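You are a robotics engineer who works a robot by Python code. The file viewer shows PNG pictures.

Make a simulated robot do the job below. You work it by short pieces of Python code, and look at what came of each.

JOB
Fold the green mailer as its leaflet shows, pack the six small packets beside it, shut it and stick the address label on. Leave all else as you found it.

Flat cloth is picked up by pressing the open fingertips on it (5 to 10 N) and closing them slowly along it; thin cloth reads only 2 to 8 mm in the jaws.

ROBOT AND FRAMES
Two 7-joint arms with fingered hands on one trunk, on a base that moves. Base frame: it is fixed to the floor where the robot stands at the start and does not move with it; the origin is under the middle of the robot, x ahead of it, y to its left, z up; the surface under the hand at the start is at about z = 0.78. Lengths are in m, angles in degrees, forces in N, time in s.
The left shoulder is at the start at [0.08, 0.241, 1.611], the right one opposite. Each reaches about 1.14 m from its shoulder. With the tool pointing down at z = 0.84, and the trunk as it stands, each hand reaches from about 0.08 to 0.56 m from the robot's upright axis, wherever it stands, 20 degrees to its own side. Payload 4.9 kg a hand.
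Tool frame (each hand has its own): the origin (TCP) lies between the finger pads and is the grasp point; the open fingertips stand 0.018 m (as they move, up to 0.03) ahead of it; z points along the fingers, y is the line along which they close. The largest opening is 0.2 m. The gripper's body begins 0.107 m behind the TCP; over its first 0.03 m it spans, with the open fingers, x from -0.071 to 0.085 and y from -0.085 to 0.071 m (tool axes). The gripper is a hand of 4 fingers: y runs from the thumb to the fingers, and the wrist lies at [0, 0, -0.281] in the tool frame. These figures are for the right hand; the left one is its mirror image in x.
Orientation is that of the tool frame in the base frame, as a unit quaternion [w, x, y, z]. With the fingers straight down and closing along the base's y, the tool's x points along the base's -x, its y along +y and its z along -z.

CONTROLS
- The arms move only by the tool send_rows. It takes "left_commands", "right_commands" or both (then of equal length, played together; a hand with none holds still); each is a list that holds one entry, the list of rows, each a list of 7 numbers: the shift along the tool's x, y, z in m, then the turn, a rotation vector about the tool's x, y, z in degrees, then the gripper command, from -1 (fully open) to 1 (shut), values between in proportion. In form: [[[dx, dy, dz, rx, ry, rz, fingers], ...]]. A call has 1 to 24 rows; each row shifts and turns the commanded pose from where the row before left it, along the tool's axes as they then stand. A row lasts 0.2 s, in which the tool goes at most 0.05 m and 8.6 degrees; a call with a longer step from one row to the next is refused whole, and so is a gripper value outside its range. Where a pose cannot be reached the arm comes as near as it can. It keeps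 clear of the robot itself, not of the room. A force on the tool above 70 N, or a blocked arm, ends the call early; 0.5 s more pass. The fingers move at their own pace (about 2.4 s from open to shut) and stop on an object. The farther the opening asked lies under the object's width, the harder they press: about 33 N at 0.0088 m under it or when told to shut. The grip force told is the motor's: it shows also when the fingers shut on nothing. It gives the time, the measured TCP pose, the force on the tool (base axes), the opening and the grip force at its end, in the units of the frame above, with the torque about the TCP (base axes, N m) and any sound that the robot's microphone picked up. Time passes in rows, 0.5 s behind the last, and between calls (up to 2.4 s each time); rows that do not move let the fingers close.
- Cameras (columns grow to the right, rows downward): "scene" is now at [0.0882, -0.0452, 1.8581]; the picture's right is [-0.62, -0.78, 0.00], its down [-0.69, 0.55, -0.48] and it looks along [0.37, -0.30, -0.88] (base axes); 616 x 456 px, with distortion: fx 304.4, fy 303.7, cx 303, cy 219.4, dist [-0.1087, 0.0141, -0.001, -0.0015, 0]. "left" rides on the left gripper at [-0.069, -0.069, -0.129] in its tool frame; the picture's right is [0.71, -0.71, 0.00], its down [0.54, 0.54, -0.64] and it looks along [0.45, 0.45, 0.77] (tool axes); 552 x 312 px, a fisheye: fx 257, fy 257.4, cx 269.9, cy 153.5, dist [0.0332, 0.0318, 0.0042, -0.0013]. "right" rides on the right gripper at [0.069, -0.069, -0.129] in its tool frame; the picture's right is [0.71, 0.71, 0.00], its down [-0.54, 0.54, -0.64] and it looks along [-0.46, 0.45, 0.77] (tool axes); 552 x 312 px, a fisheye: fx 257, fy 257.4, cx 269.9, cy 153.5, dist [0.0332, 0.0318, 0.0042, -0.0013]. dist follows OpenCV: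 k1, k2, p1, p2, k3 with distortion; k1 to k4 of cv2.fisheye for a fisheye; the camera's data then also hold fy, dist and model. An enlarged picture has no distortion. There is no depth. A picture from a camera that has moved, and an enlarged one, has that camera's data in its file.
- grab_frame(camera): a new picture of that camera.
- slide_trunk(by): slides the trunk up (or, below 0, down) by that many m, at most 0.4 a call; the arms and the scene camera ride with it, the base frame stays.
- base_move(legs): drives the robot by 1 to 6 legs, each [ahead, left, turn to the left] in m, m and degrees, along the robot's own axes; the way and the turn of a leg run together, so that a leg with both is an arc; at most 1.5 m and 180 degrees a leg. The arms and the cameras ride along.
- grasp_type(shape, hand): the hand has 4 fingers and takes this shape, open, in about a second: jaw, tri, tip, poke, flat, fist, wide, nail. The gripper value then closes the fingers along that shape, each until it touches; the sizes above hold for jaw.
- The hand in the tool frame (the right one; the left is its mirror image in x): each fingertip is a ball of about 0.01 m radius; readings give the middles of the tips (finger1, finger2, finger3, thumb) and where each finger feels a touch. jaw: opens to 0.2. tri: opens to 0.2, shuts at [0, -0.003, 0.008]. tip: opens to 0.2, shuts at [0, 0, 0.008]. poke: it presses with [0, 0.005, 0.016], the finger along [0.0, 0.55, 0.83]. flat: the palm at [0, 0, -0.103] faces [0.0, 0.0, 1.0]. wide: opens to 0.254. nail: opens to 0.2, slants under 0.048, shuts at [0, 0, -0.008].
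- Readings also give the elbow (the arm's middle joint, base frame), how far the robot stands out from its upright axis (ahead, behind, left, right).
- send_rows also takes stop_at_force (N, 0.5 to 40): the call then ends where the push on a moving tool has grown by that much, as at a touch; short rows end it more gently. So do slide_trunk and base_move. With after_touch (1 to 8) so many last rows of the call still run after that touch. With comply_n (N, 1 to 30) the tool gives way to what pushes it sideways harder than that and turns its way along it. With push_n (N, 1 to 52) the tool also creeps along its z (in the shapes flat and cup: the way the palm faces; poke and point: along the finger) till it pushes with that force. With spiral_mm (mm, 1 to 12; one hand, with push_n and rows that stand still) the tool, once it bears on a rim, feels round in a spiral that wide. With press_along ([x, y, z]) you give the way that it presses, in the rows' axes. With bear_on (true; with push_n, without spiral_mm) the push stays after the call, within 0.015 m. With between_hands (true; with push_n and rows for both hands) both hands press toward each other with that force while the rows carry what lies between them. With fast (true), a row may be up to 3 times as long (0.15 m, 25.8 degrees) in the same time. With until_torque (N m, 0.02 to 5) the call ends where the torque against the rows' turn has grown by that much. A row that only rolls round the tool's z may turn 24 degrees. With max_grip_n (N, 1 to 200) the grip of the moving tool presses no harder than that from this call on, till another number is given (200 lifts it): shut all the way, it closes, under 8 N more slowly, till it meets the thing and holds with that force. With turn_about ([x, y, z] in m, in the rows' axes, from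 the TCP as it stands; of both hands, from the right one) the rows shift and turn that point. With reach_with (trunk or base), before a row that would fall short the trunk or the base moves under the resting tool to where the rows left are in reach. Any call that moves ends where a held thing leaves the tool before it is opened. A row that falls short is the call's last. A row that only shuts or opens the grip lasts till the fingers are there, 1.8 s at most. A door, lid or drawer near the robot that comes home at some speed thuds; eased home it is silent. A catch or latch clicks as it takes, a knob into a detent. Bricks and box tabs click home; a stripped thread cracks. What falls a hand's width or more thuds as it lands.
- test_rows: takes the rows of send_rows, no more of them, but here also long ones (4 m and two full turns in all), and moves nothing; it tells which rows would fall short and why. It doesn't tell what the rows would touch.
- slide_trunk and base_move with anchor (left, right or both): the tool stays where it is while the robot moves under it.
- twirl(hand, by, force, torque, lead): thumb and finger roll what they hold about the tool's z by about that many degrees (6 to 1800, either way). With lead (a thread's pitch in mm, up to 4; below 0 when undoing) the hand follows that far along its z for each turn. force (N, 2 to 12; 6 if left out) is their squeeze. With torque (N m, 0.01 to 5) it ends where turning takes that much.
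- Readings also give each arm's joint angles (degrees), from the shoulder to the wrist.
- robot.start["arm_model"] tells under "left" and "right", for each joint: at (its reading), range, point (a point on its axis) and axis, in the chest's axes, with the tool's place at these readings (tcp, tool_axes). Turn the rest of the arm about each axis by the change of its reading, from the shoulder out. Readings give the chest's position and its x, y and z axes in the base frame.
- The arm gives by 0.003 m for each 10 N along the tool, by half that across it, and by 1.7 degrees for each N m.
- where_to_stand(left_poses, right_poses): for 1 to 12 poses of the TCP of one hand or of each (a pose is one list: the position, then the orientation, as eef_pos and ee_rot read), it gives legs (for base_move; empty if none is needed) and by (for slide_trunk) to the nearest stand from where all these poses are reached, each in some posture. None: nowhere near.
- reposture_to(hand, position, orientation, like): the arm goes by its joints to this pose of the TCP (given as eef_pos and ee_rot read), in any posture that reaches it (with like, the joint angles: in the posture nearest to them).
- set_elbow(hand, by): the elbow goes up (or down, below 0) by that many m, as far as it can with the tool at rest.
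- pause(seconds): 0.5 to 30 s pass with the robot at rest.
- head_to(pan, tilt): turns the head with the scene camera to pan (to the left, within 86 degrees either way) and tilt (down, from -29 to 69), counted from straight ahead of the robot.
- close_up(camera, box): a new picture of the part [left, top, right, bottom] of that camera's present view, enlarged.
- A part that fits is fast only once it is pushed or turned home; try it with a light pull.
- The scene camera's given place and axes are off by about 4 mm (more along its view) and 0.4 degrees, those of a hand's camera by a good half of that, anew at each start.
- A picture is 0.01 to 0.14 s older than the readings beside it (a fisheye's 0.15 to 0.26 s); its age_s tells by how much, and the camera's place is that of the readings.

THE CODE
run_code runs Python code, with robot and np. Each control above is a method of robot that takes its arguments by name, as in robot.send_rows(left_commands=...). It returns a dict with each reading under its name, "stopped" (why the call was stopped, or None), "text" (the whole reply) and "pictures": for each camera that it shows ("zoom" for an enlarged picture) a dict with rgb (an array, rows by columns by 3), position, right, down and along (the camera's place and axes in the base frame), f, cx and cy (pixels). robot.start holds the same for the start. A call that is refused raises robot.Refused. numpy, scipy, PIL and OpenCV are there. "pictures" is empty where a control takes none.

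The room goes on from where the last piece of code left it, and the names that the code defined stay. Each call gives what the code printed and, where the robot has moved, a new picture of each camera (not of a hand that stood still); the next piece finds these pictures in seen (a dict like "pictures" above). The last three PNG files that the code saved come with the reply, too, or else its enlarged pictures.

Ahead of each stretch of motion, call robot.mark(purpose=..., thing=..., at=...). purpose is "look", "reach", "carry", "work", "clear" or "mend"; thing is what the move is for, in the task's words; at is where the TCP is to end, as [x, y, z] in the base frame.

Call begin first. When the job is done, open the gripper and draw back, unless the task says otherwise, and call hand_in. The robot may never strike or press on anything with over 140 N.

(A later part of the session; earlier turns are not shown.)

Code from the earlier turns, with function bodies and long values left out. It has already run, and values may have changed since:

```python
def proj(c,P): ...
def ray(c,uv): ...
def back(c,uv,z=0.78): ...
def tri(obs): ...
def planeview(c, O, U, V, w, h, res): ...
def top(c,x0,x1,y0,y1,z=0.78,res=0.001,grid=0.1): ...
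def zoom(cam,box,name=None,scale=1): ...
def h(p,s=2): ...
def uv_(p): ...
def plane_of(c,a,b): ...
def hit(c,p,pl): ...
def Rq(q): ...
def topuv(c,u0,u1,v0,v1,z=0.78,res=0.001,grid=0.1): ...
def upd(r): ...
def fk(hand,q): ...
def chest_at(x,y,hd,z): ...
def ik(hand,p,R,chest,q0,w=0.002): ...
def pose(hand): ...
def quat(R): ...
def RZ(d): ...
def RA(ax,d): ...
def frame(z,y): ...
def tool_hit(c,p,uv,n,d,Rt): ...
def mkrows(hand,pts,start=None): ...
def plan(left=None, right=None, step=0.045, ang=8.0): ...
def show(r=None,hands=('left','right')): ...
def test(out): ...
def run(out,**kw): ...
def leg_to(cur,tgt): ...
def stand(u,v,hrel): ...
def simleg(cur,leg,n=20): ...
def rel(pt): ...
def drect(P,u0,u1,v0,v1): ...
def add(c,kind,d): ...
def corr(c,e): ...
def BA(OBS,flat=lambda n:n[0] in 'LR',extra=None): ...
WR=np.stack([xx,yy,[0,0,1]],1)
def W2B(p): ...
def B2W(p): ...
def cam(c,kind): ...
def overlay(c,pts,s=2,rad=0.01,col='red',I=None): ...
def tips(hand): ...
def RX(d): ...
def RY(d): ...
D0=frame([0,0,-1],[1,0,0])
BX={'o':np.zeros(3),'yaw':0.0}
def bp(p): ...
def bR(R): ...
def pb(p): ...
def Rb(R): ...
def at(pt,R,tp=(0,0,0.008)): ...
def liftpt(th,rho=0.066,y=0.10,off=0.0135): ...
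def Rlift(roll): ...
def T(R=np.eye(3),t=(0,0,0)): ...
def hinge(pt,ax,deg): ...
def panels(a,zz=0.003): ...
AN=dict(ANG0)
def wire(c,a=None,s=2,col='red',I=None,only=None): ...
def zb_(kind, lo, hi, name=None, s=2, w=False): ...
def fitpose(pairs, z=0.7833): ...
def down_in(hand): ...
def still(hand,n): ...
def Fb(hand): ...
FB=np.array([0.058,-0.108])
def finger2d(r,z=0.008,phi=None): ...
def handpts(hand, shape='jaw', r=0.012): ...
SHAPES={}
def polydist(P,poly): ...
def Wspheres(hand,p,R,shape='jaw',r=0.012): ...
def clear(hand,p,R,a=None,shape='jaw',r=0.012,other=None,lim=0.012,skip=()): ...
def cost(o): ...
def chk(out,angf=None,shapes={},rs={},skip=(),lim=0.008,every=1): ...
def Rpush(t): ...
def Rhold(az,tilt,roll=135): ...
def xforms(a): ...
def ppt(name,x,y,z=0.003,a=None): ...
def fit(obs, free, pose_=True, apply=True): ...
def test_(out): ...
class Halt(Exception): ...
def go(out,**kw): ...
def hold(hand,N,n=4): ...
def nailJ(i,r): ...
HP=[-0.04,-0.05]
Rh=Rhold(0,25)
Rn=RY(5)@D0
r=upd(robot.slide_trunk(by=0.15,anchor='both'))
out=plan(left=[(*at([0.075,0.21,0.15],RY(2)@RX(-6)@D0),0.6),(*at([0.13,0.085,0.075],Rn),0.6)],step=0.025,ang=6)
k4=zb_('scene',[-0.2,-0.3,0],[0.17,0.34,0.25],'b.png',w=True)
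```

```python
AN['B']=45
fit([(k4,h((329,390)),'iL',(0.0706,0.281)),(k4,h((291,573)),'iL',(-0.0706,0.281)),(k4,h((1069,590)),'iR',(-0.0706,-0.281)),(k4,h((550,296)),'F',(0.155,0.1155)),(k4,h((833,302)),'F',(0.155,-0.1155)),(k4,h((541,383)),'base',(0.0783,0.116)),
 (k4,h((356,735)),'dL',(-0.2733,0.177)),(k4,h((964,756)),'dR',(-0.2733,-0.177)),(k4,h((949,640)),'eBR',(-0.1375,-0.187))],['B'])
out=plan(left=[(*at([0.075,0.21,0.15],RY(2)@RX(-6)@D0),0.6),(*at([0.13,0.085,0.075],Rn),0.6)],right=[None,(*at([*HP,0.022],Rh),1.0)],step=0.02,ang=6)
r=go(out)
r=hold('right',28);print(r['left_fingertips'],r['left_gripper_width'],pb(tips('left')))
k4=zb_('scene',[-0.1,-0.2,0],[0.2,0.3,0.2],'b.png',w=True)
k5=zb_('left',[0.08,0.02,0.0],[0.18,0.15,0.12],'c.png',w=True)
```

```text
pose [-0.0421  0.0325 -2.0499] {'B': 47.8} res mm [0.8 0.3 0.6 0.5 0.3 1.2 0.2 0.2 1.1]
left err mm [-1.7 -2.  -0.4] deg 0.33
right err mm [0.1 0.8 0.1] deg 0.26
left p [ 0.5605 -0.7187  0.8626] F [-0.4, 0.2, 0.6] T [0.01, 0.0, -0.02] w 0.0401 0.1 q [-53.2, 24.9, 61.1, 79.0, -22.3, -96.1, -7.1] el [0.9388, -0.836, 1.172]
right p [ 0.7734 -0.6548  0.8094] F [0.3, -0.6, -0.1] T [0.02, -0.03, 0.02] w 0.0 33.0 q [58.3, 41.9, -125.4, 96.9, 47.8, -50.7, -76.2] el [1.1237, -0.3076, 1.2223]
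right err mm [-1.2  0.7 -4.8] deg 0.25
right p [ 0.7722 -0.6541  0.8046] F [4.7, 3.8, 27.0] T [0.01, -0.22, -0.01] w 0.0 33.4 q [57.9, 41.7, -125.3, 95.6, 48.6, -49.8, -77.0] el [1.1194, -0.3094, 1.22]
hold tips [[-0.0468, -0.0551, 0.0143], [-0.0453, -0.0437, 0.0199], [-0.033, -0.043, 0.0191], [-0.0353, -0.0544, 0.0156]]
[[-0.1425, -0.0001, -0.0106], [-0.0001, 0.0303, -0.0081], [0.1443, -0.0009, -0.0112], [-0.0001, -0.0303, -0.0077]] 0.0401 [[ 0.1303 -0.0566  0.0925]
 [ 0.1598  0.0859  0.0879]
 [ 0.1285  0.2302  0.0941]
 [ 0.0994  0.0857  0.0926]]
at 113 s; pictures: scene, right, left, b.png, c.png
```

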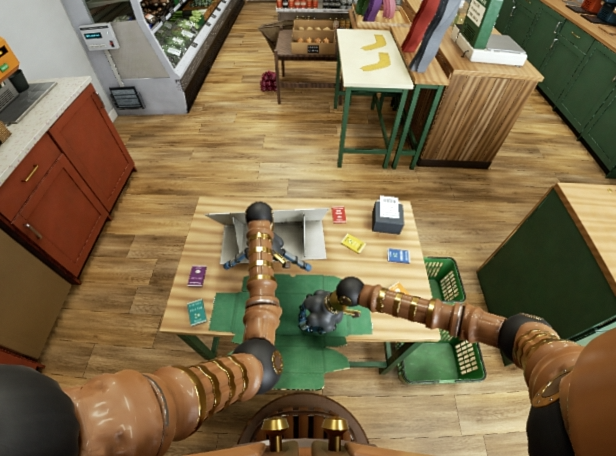

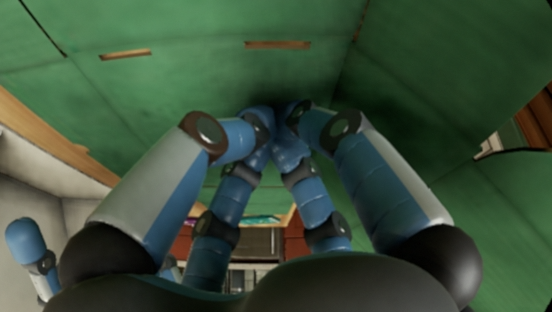

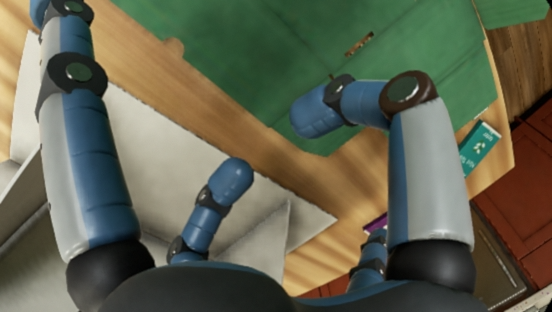

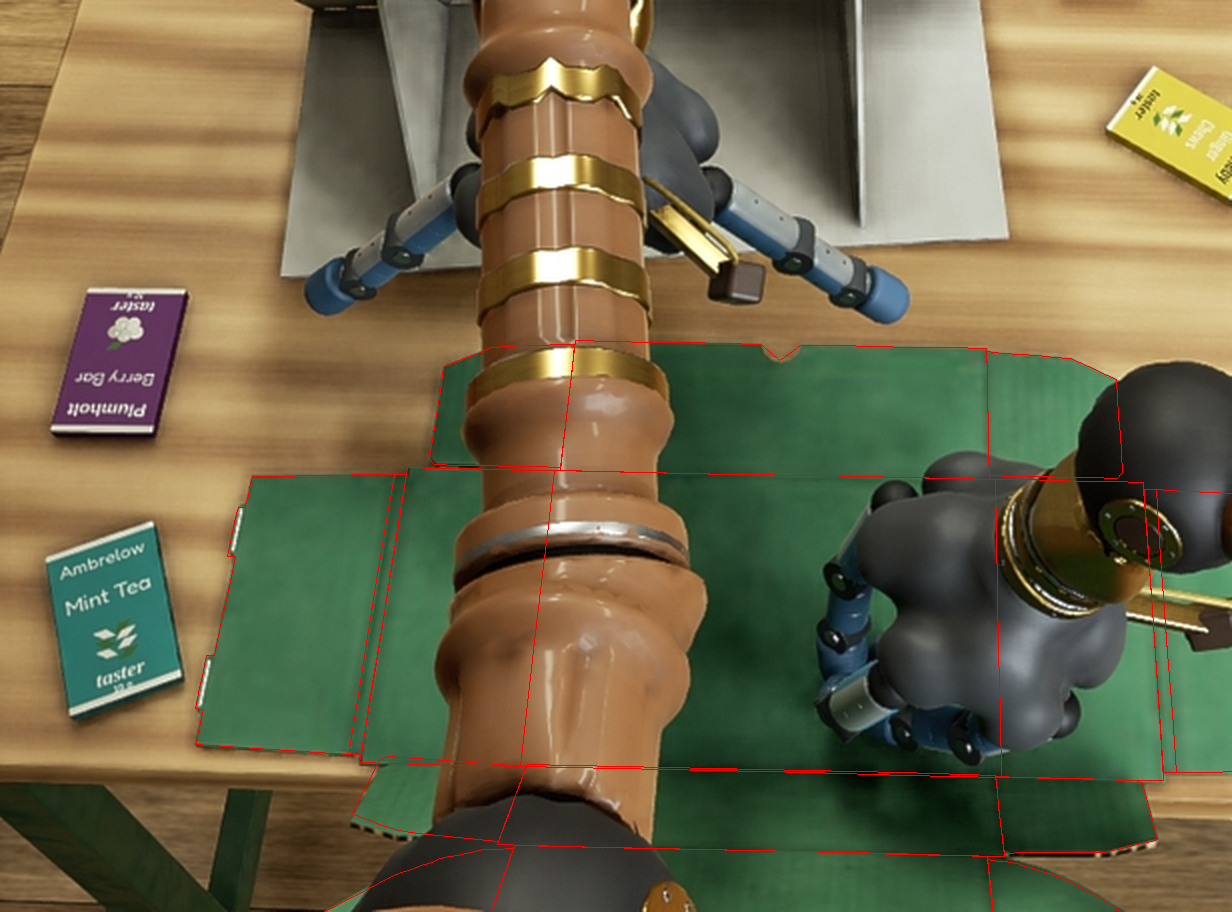

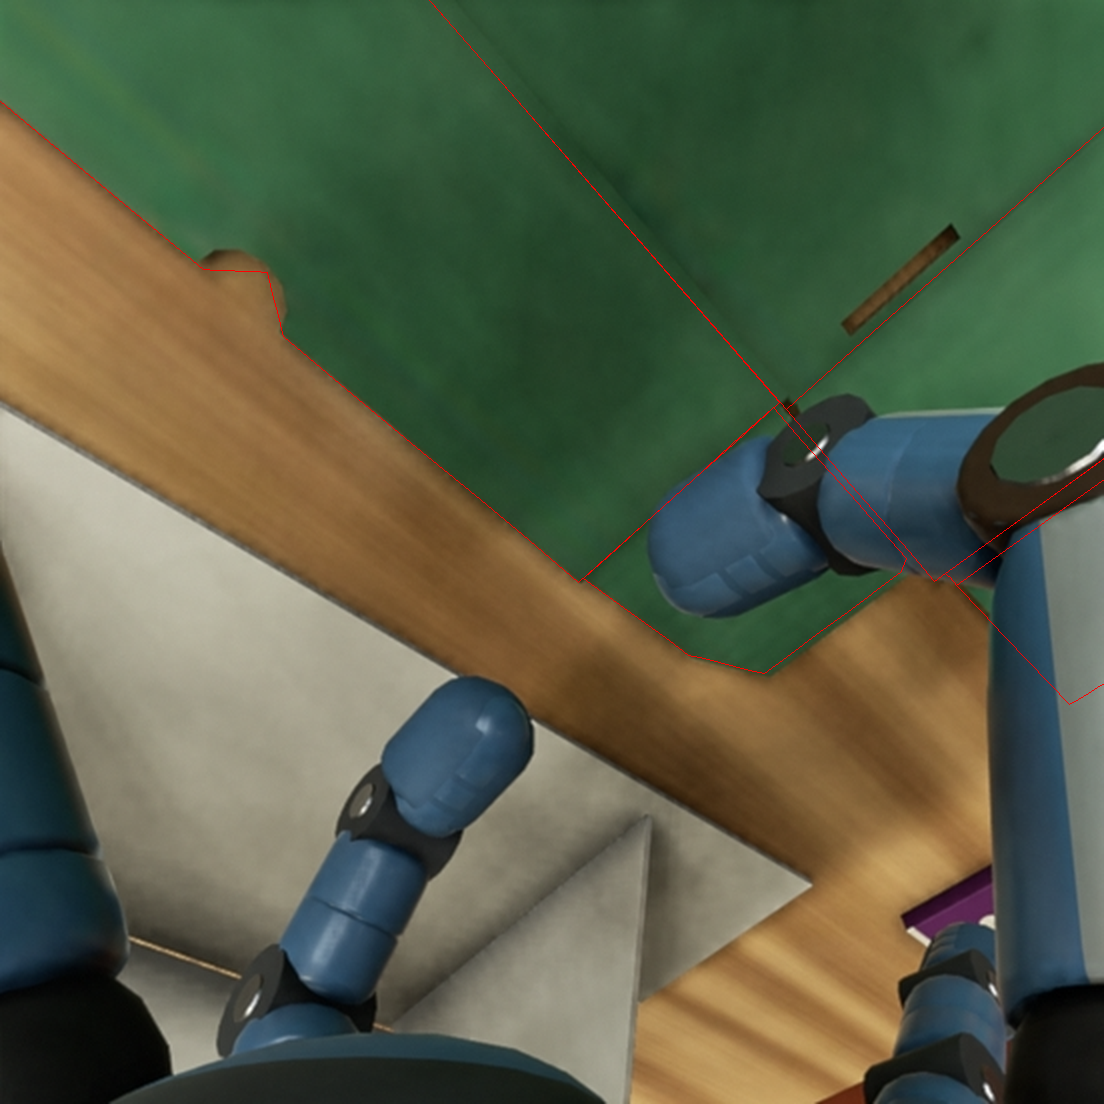

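```python
def tcp(pt,R): return at(pt,R,(0,0,0))
print(clear('left',*tcp([0.148,0.095,0.014],Rn),shape='nail',r=0.025,lim=0.03,other=Wspheres('right',*pose('right'))))
robot.mark(purpose='work',thing='green mailer: front wall',at=bp([0.14,0.095,0.012]).tolist())
r=go(plan(left=[(*tcp([0.148,0.095,0.035],Rn),0.6,0.025),(*tcp([0.148,0.095,0.020],Rn),0.6,0.008)]))
r=run(still('left',4),push_n=3,press_along=down_in('left'));print(pb(pose('left')[0]),Fb('left'),pb(tips('left')),r['left_fingertips'])
k5=zb_('left',[0.12,0.06,0.0],[0.18,0.13,0.03],'c.png',w=True)
```

```text
{'F': (-6, 'th'), 'eFL': (9, 'th'), 'leaflet': (12, 'body'), 'table': (-8, 'f2')}
left err mm [-3.4 -0.3 -1.1] deg 0.42
left p [ 0.5389 -0.7195  0.7989] F [0.9, 0.3, 0.1] T [-0.01, 0.02, -0.02] w 0.0401 0.0 q [-45.0, 28.6, 60.0, 64.1, -25.8, -85.3, -8.6] el [0.902, -0.8281, 1.1845]
left err mm [ 1.9  0.6 -4.7] deg 0.0
left p [ 0.5408 -0.7189  0.7942] F [-0.9, -0.4, 0.5] T [-0.02, 0.02, 0.03] w 0.0401 0.0 q [-44.8, 28.6, 60.0, 63.5, -25.7, -84.8, -8.5] el [0.901, -0.8299, 1.1861]
[0.1495 0.0954 0.0142] [0.6735 0.7186 0.5   ] [[ 0.1496 -0.0472  0.0244]
 [ 0.1804  0.0951  0.0195]
 [ 0.1504  0.2396  0.0258]
 [ 0.12    0.0954  0.0246]] [[-0.1425, -0.0001, -0.0106], [-0.0001, 0.0303, -0.0081], [0.1443, -0.0009, -0.0112], [-0.0001, -0.0303, -0.0077]]
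at 115 s; pictures: scene, left, c.png
```

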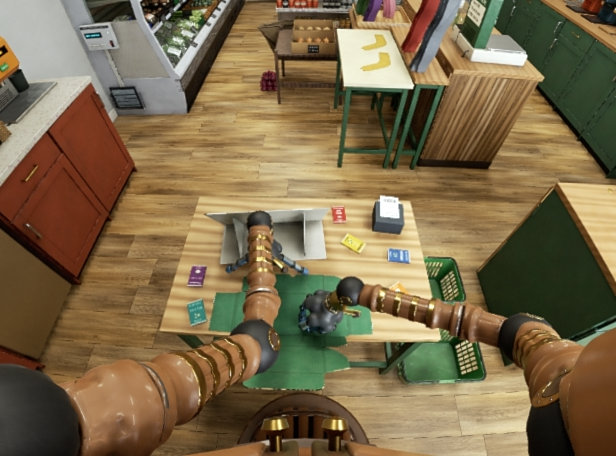

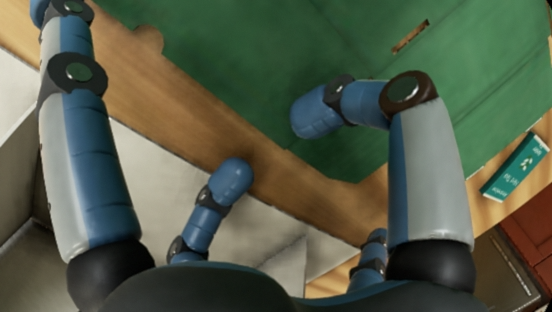

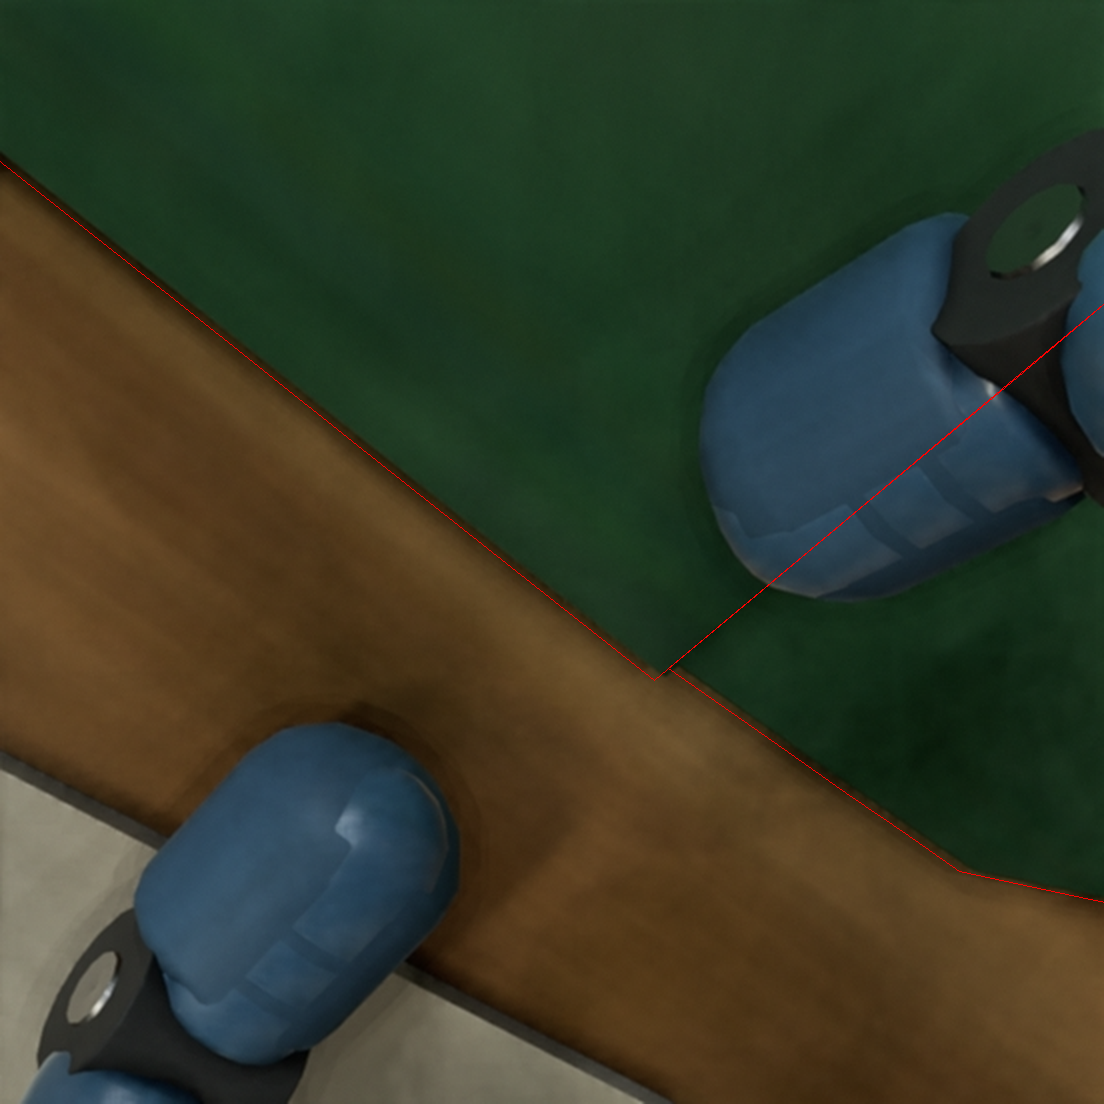

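```python
def touch(r): return [l for l in r['text'].split('\n') if '_touch' in l]
r=run(still('left',6),push_n=3,press_along=down_in('left'));print(pb(pose('left')[0]),Fb('left'),pb(tips('left')),r['left_fingertips'])
```

```text
left err mm [-1.3  0.8 -4.8] deg 0.0
left p [ 0.5395 -0.7181  0.7894] F [-0.1, -0.2, -1.0] T [0.02, -0.03, -0.01] w 0.0401 0.2 q [-44.3, 28.7, 59.8, 62.3, -25.9, -83.8, -8.4] el [0.8995, -0.8285, 1.1902]
[0.151  0.0951 0.0094] [ 0.0143  0.2231 -1.    ] [[ 0.1511 -0.0474  0.0196]
 [ 0.1819  0.0948  0.0147]
 [ 0.1519  0.2394  0.021 ]
 [ 0.1216  0.0951  0.0198]] [[-0.1425, -0.0001, -0.0106], [-0.0001, 0.0303, -0.0081], [0.1443, -0.0009, -0.0112], [-0.0001, -0.0303, -0.0077]]
at 117 s; pictures: scene, left
```

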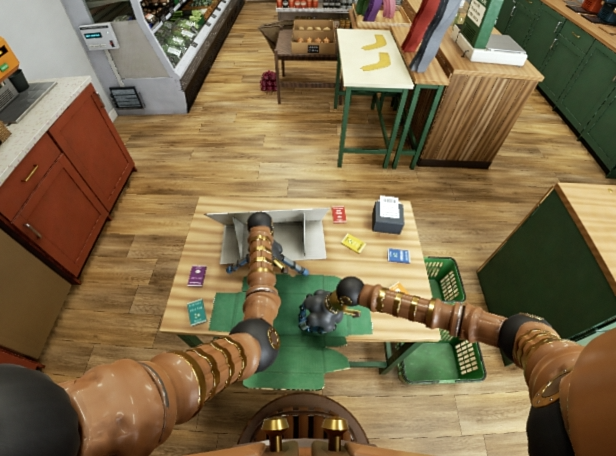

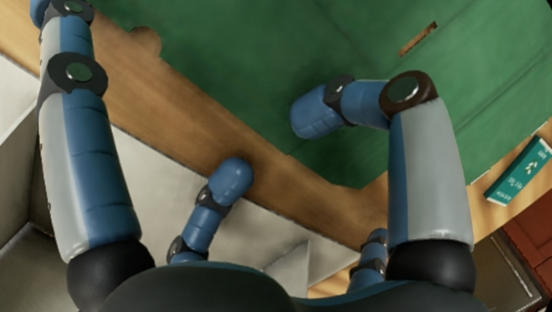

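```python
p,R=pose('left')
r=run(plan(left=[(p+[0,0,-0.012]+WR@[-0.003,0,0],R,0.6,0.002)]),stop_at_force=2.5);print(pb(pose('left')[0]),Fb('left'),pb(tips('left')),r['left_fingertips'])
```

```text
left err mm [-1.3  0.2  5.4] deg 0.15
STOPPED: stopped in row 6 (left hand): the force on the tool changed by as much as was asked; the commanded pose now lies on the row's line, as far along as the tool got
left p [ 0.541  -0.719   0.7828] F [-0.6, -0.5, 1.4] T [0.04, 0.03, -0.01] w 0.0403 0.0 q [-44.1, 28.5, 59.6, 61.7, -25.7, -83.1, -8.2] el [0.898, -0.8308, 1.1862]
  > left_touch: [-, [0.0002, 0.0302, 0.0012], -, -]
[0.1493 0.0954 0.0028] [0.3582 0.694  1.4   ] [[ 0.1492 -0.0472  0.0131]
 [ 0.1792  0.0951  0.008 ]
 [ 0.1504  0.2396  0.0143]
 [ 0.1198  0.0955  0.0132]] [[-0.1425, -0.0001, -0.0106], [-0.0001, 0.0293, -0.0079], [0.1443, -0.0009, -0.0112], [-0.0001, -0.0303, -0.0077]]
at 119 s; pictures: scene, left
```

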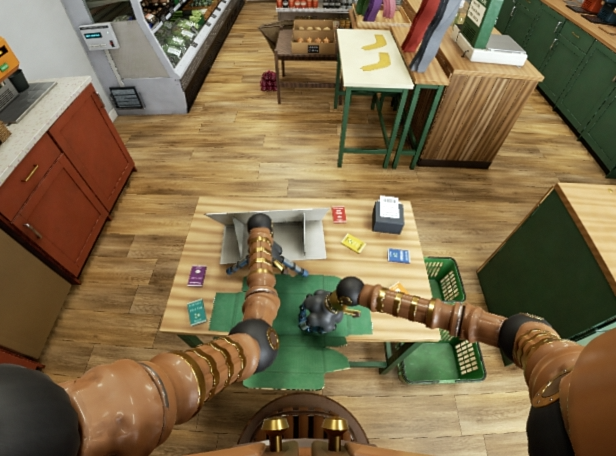

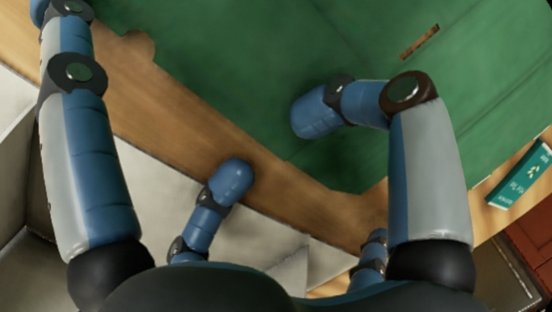

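```python
p,R=pose('left')
def dB(v): return WR@RZ(BX['yaw'])@np.array(v,float)
out=plan(left=[(p+dB([-0.018,0,0]),R,0.6,0.003)]);out['left']+=[out['left'][-1]]*2
r=run(out,push_n=3,press_along=down_in('left'));print(pb(pose('left')[0]),Fb('left'),pb(tips('left')),r['left_fingertips'])
k5=zb_('left',[0.12,0.06,0.0],[0.18,0.13,0.03],'c.png',w=True)
```

```text
left err mm [-1.3  0.3  1.3] deg 0.34
left p [ 0.5563 -0.7257  0.7841] F [-1.4, 0.5, 2.3] T [0.05, 0.05, -0.01] w 0.039 0.1 q [-47.5, 25.8, 60.4, 65.7, -23.4, -84.7, -7.6] el [0.9182, -0.8418, 1.1783]
  > left_touch: [-, [0.0005, 0.0305, 0.0026], -, -]
[0.1326 0.0956 0.0041] [1.4842 0.0841 2.3   ] [[ 0.1326 -0.0469  0.0143]
 [ 0.1631  0.0958  0.0096]
 [ 0.1334  0.2399  0.0158]
 [ 0.103   0.0956  0.0143]] [[-0.1425, -0.0001, -0.0106], [0.0004, 0.0299, -0.008], [0.1443, -0.0009, -0.0112], [-0.0001, -0.0303, -0.0077]]
at 120 s; pictures: scene, left, c.png
```

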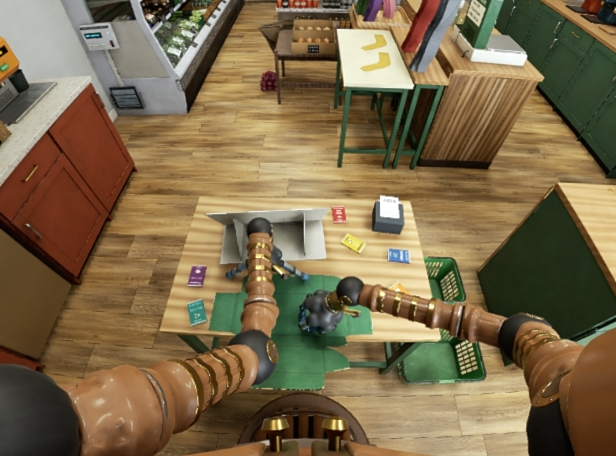

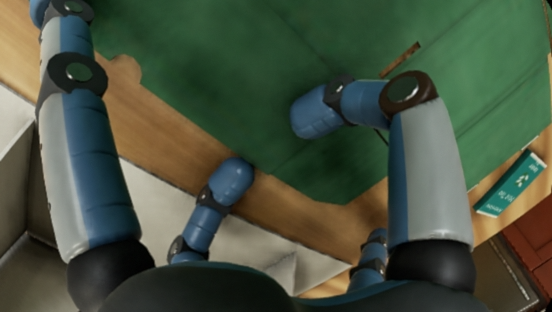

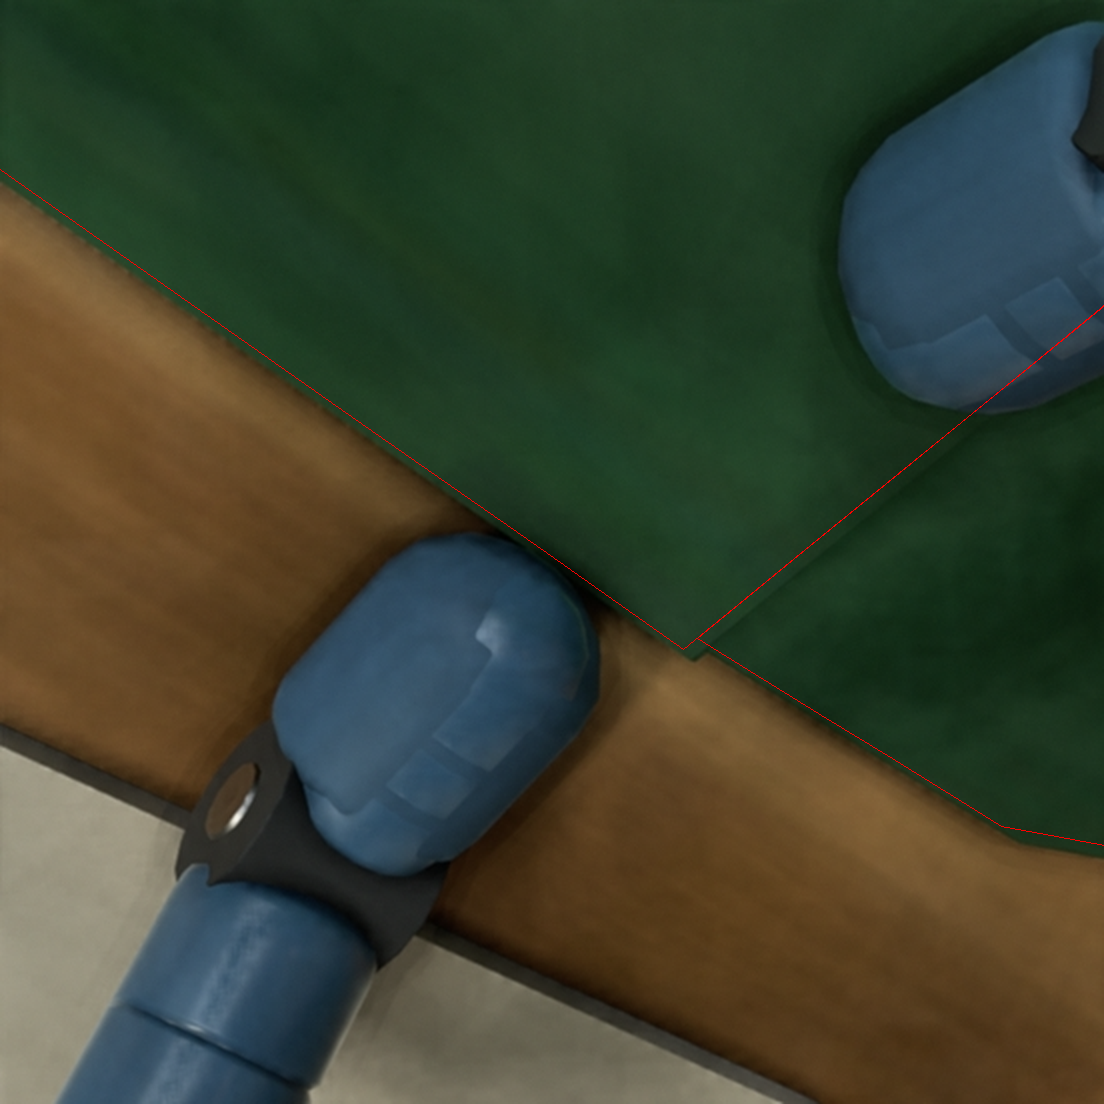

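```python
p,R=pose('left')
out=plan(left=[(p+dB([-0.003,0,0]),R,0.6,0.001)]);out['left']+=[out['left'][-1]]*2
r=run(out,push_n=3,press_along=down_in('left'));print(pb(pose('left')[0]),Fb('left'),pb(tips('left')),r['left_fingertips'])
k5=zb_('left',[0.12,0.06,0.0],[0.18,0.13,0.03],'a.png',w=True)
p,R=pose('left')
out=plan(left=[(p+dB([-0.003,0,0.016]),R,0.6,0.004)]);out['left']+=[out['left'][-1]]*2
r=run(out);print(pb(pose('left')[0]),Fb('left'),pb(tips('left')),r['left_fingertips'])
k5=zb_('left',[0.12,0.06,0.0],[0.18,0.13,0.03],'c.png',w=True)
```

```text
left err mm [ 0.3 -0.3  0.4] deg 0.1
left p [ 0.5594 -0.7272  0.7845] F [-1.3, 1.6, 4.2] T [0.03, 0.1, 0.01] w 0.0405 0.1 q [-48.0, 25.4, 60.6, 66.2, -23.0, -84.9, -7.4] el [0.9219, -0.8434, 1.173]
  > left_touch: [-, [0.0, 0.0289, 0.0013], -, -]
[0.1292 0.0958 0.0045] [ 1.8201 -0.9681  4.2   ] [[ 0.1294 -0.0468  0.0146]
 [ 0.1602  0.0953  0.0101]
 [ 0.1297  0.24    0.0162]
 [ 0.0996  0.0957  0.0147]] [[-0.1425, -0.0001, -0.0106], [-0.0003, 0.0305, -0.0082], [0.1443, -0.0009, -0.0112], [-0.0001, -0.0303, -0.0077]]
left err mm [ 0.8  0.1 -2.5] deg 0.38
left p [ 0.563  -0.7283  0.798 ] F [-0.4, 0.0, -0.3] T [0.01, 0.02, 0.01] w 0.039 0.0 q [-49.5, 24.6, 60.7, 69.3, -22.2, -87.5, -7.3] el [0.9288, -0.8432, 1.1718]
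  > right_touch: [[0.0059, 0.0011, 0.0119], -, -, -]
[0.1254 0.0954 0.018 ] [ 0.3685  0.1556 -0.3   ] [[ 0.1255 -0.0472  0.0279]
 [ 0.155   0.0958  0.023 ]
 [ 0.1263  0.2396  0.0299]
 [ 0.0959  0.0954  0.0284]] [[-0.1425, -0.0001, -0.0106], [0.0006, 0.029, -0.0076], [0.1443, -0.0009, -0.0112], [-0.0001, -0.0303, -0.0077]]
at 124 s; pictures: scene, left, a.png, c.png
```

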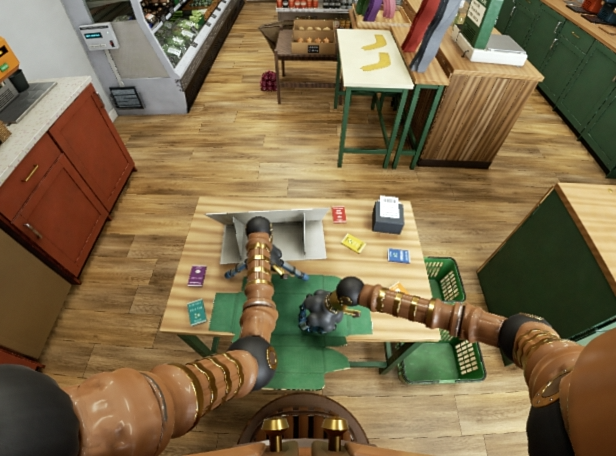

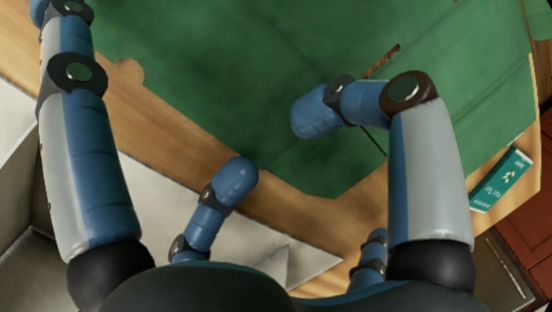

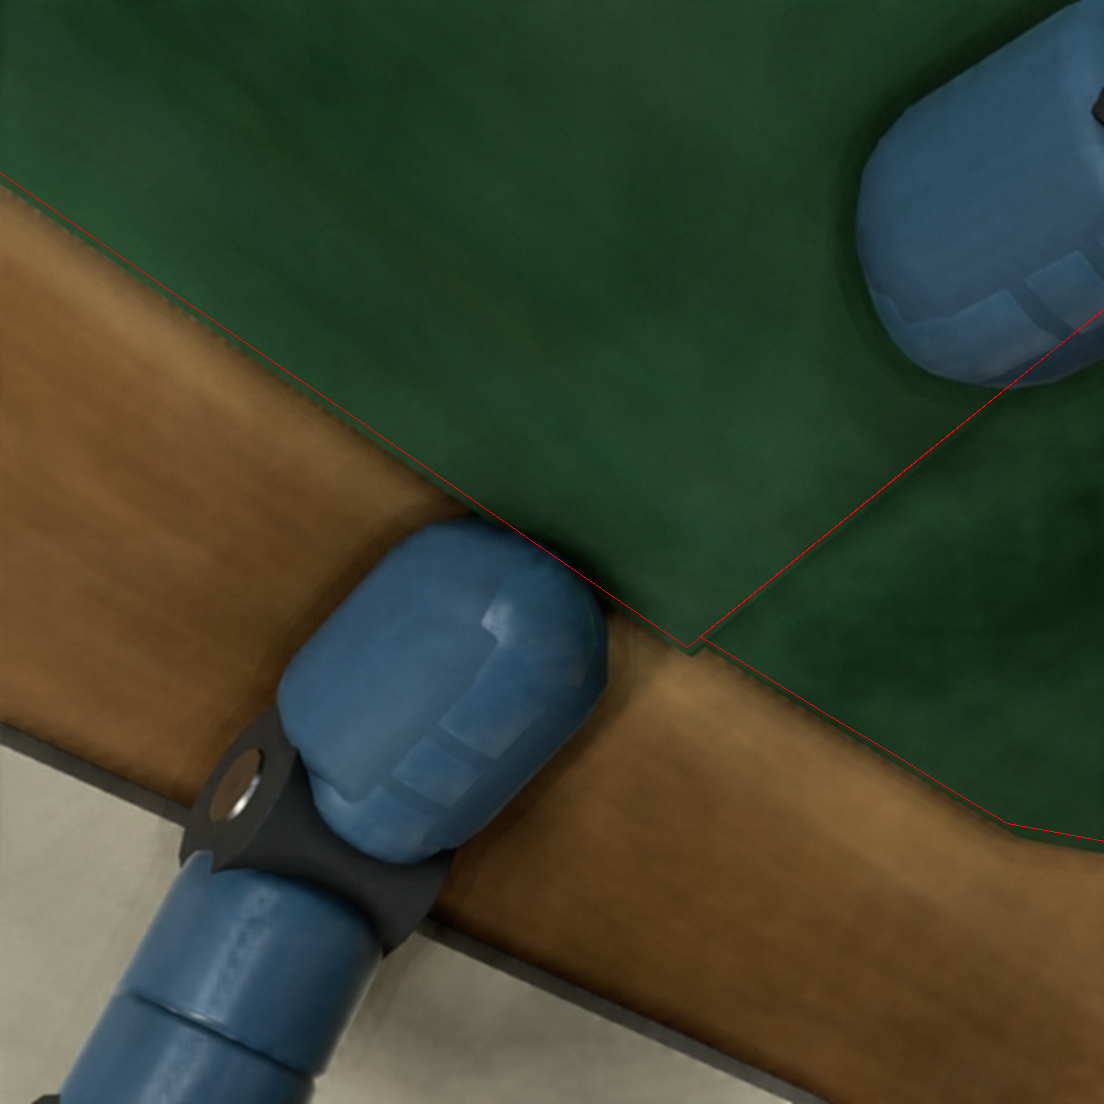

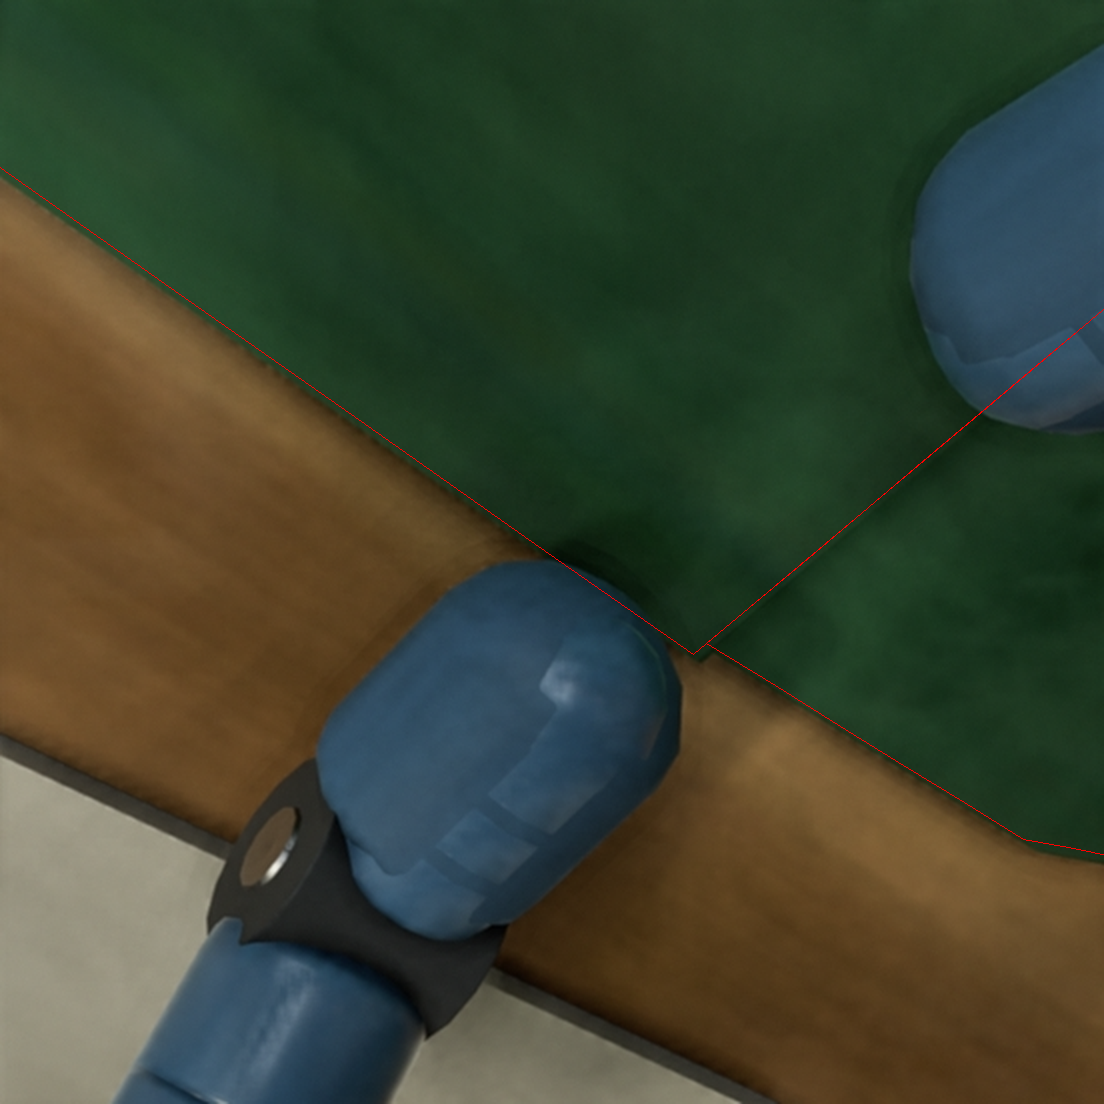

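```python
overlay(k5,tips('left'),2).save('b.png')
robot.mark(purpose='mend',thing='green mailer: front wall',at=bp([0.12,0.095,0.004]).tolist())
r=run(plan(left=[(*tcp([0.138,0.095,0.010],Rn),0.6,0.008),(*tcp([0.138,0.095,0.003],Rn),0.6,0.004)]));print(pb(pose('left')[0]),Fb('left'))
p,R=pose('left')
out=still('left',2);out['left']+=plan(left=[(p+dB([-0.014,0,0]),R,0.6,0.002)])['left']
r=run(out,push_n=4,press_along=down_in('left'));print(pb(pose('left')[0]),Fb('left'),pb(tips('left')),r['left_fingertips'])
k5=zb_('left',[0.12,0.06,0.0],[0.18,0.13,0.03],'a.png',w=True)
```

```text
left err mm [-1.5 -0.3  1.2] deg 0.37
left p [ 0.55   -0.7234  0.7842] F [-0.2, 0.3, 0.6] T [0.03, 0.03, 0.03] w 0.039 0.0 q [-46.0, 26.5, 59.8, 64.5, -23.4, -84.2, -7.5] el [0.9104, -0.8363, 1.1795]
  > left_touch: [-, [0.0002, 0.0297, 0.0019], -, -]
[0.1393 0.0959 0.0042] [ 0.301  -0.1985  0.6   ]
left err mm [-1.6  0.9  0.5] deg 0.66
left p [ 0.5613 -0.7279  0.7847] F [-4.9, 1.1, 6.3] T [0.06, 0.22, 0.03] w 0.0413 0.1 q [-48.7, 24.3, 60.3, 67.5, -21.5, -85.0, -6.7] el [0.9234, -0.8483, 1.1688]
  > left_touch: [-, [0.0005, 0.0295, 0.0008], -, -]
[0.1271 0.0957 0.0047] [4.9419 0.8931 6.3   ] [[ 0.1284 -0.0468  0.0158]
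 [ 0.1596  0.0959  0.0082]
 [ 0.1265  0.24    0.0155]
 [ 0.0975  0.0955  0.0146]] [[-0.1425, -0.0001, -0.0106], [0.0001, 0.0321, -0.0059], [0.1443, -0.0009, -0.0112], [-0.0001, -0.0303, -0.0077]]
at 127 s; pictures: scene, left, b.png, a.png
```

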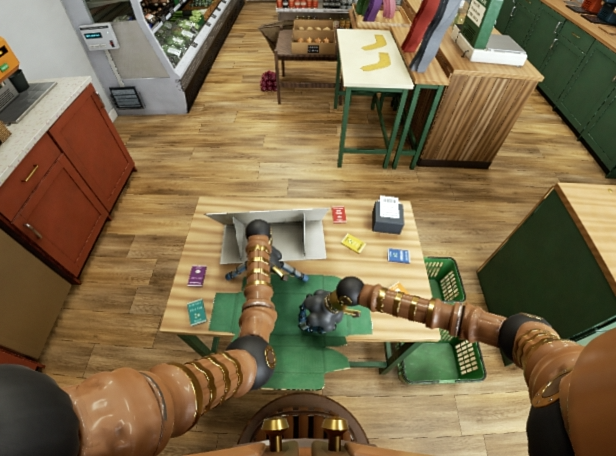

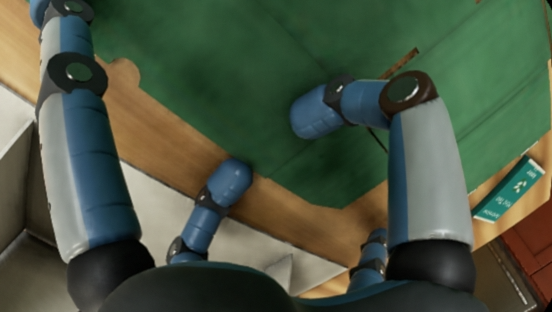

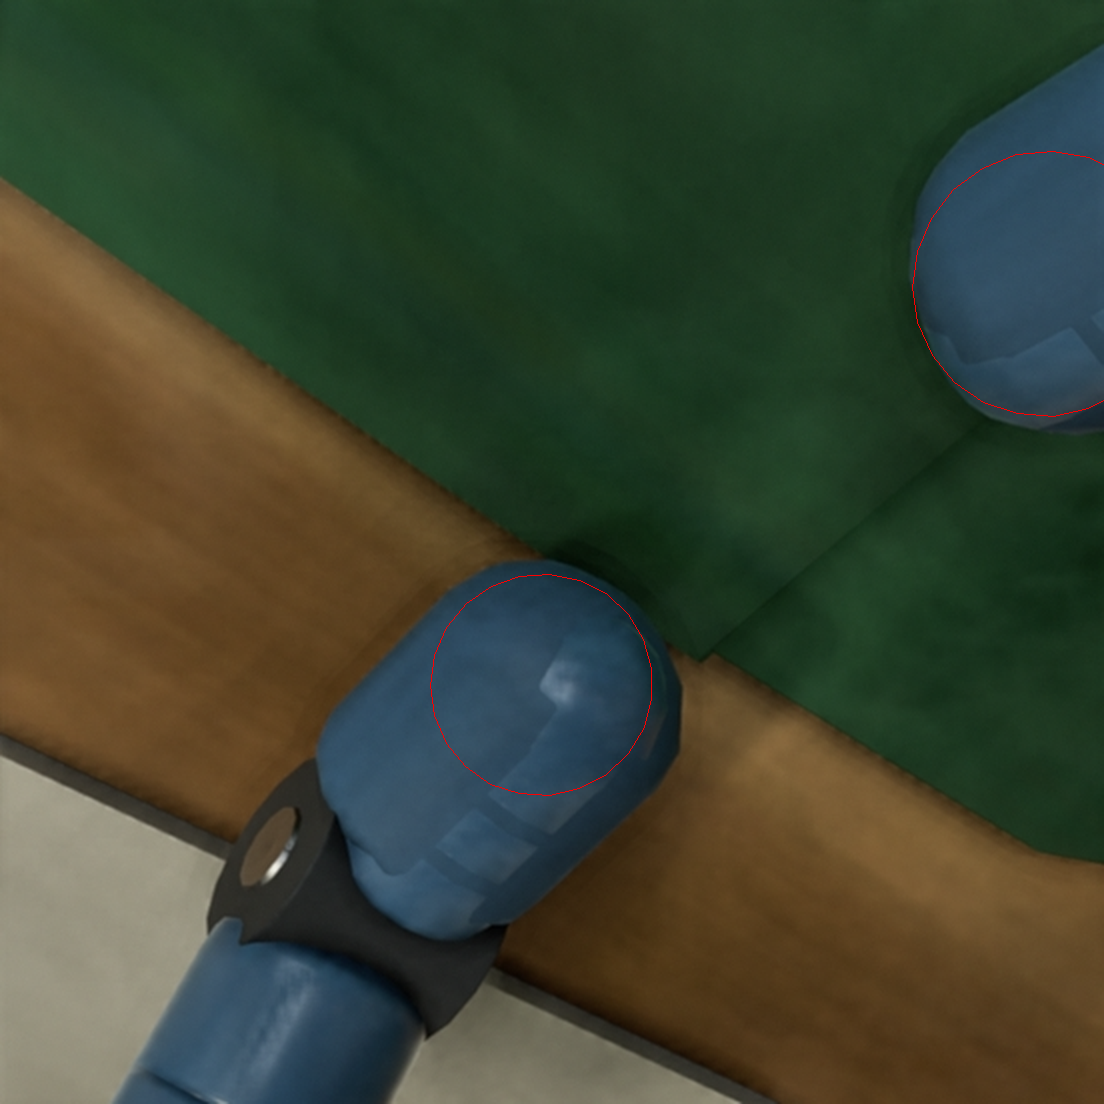

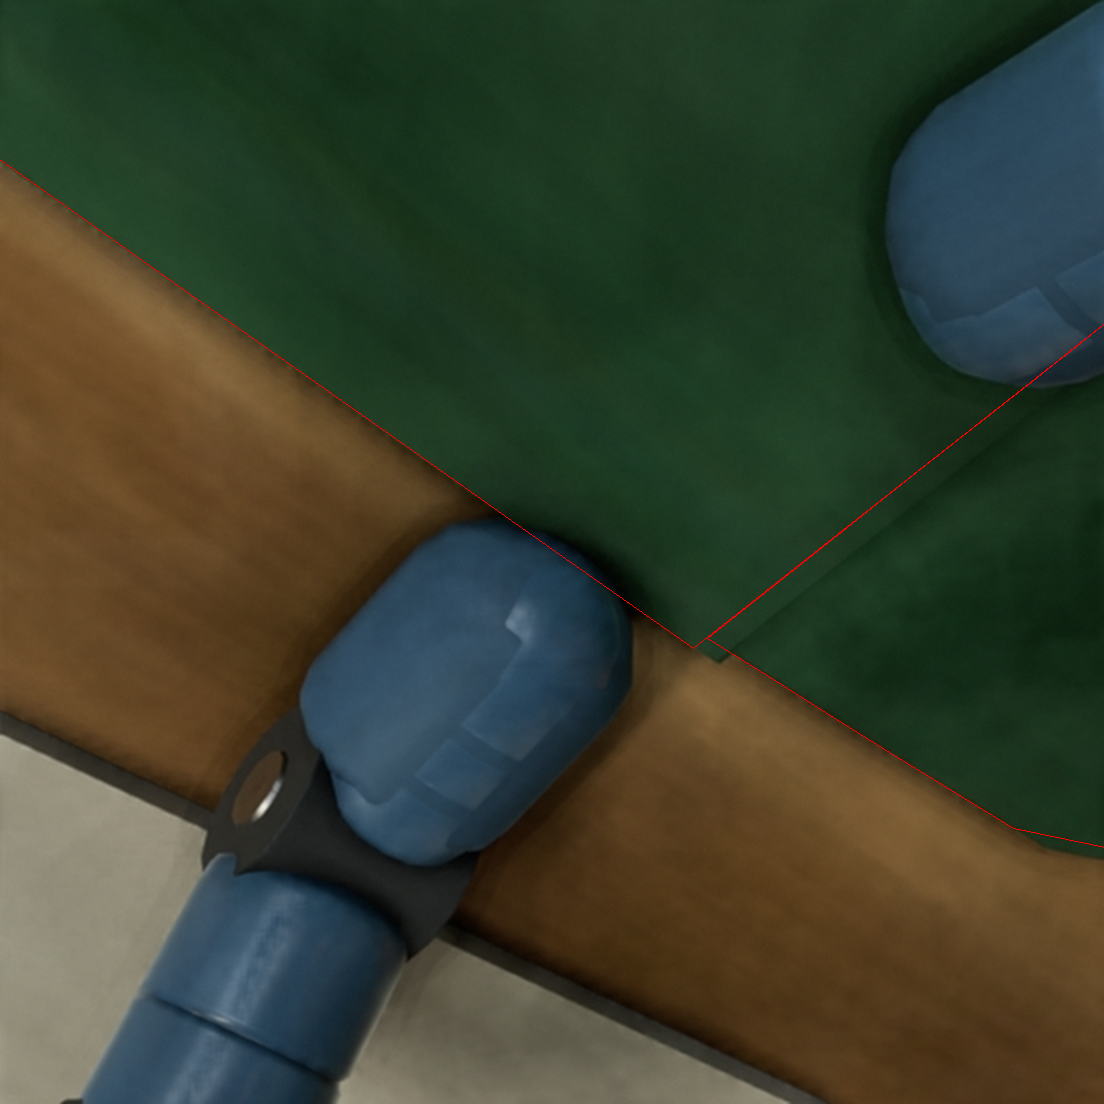

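```python
p,R=pose('left')
out=plan(left=[(p+dB([0.0,0,0.018]),R,0.6,0.003)]);out['left']+=[out['left'][-1]]*2
r=run(out);print(pb(pose('left')[0]),Fb('left'),pb(tips('left')),r['left_fingertips'])
k5=zb_('left',[0.12,0.06,0.0],[0.18,0.13,0.03],'c.png',w=True)
```

```text
left err mm [ 1.7 -1.3 -2.4] deg 0.68
left p [ 0.563  -0.7292  0.8003] F [-0.3, 0.0, 0.1] T [0.0, 0.02, -0.01] w 0.0395 0.0 q [-49.7, 23.9, 60.3, 70.3, -21.0, -87.9, -6.8] el [0.9284, -0.8502, 1.1685]
[0.1251 0.0962 0.0203] [0.2764 0.1167 0.1   ] [[ 0.1262 -0.0463  0.0313]
 [ 0.1536  0.0957  0.0258]
 [ 0.1248  0.2405  0.0311]
 [ 0.0955  0.0961  0.0306]] [[-0.1425, -0.0001, -0.0106], [-0.0006, 0.028, -0.0079], [0.1443, -0.0009, -0.0112], [-0.0001, -0.0303, -0.0077]]
at 129 s; pictures: scene, left, c.png
```

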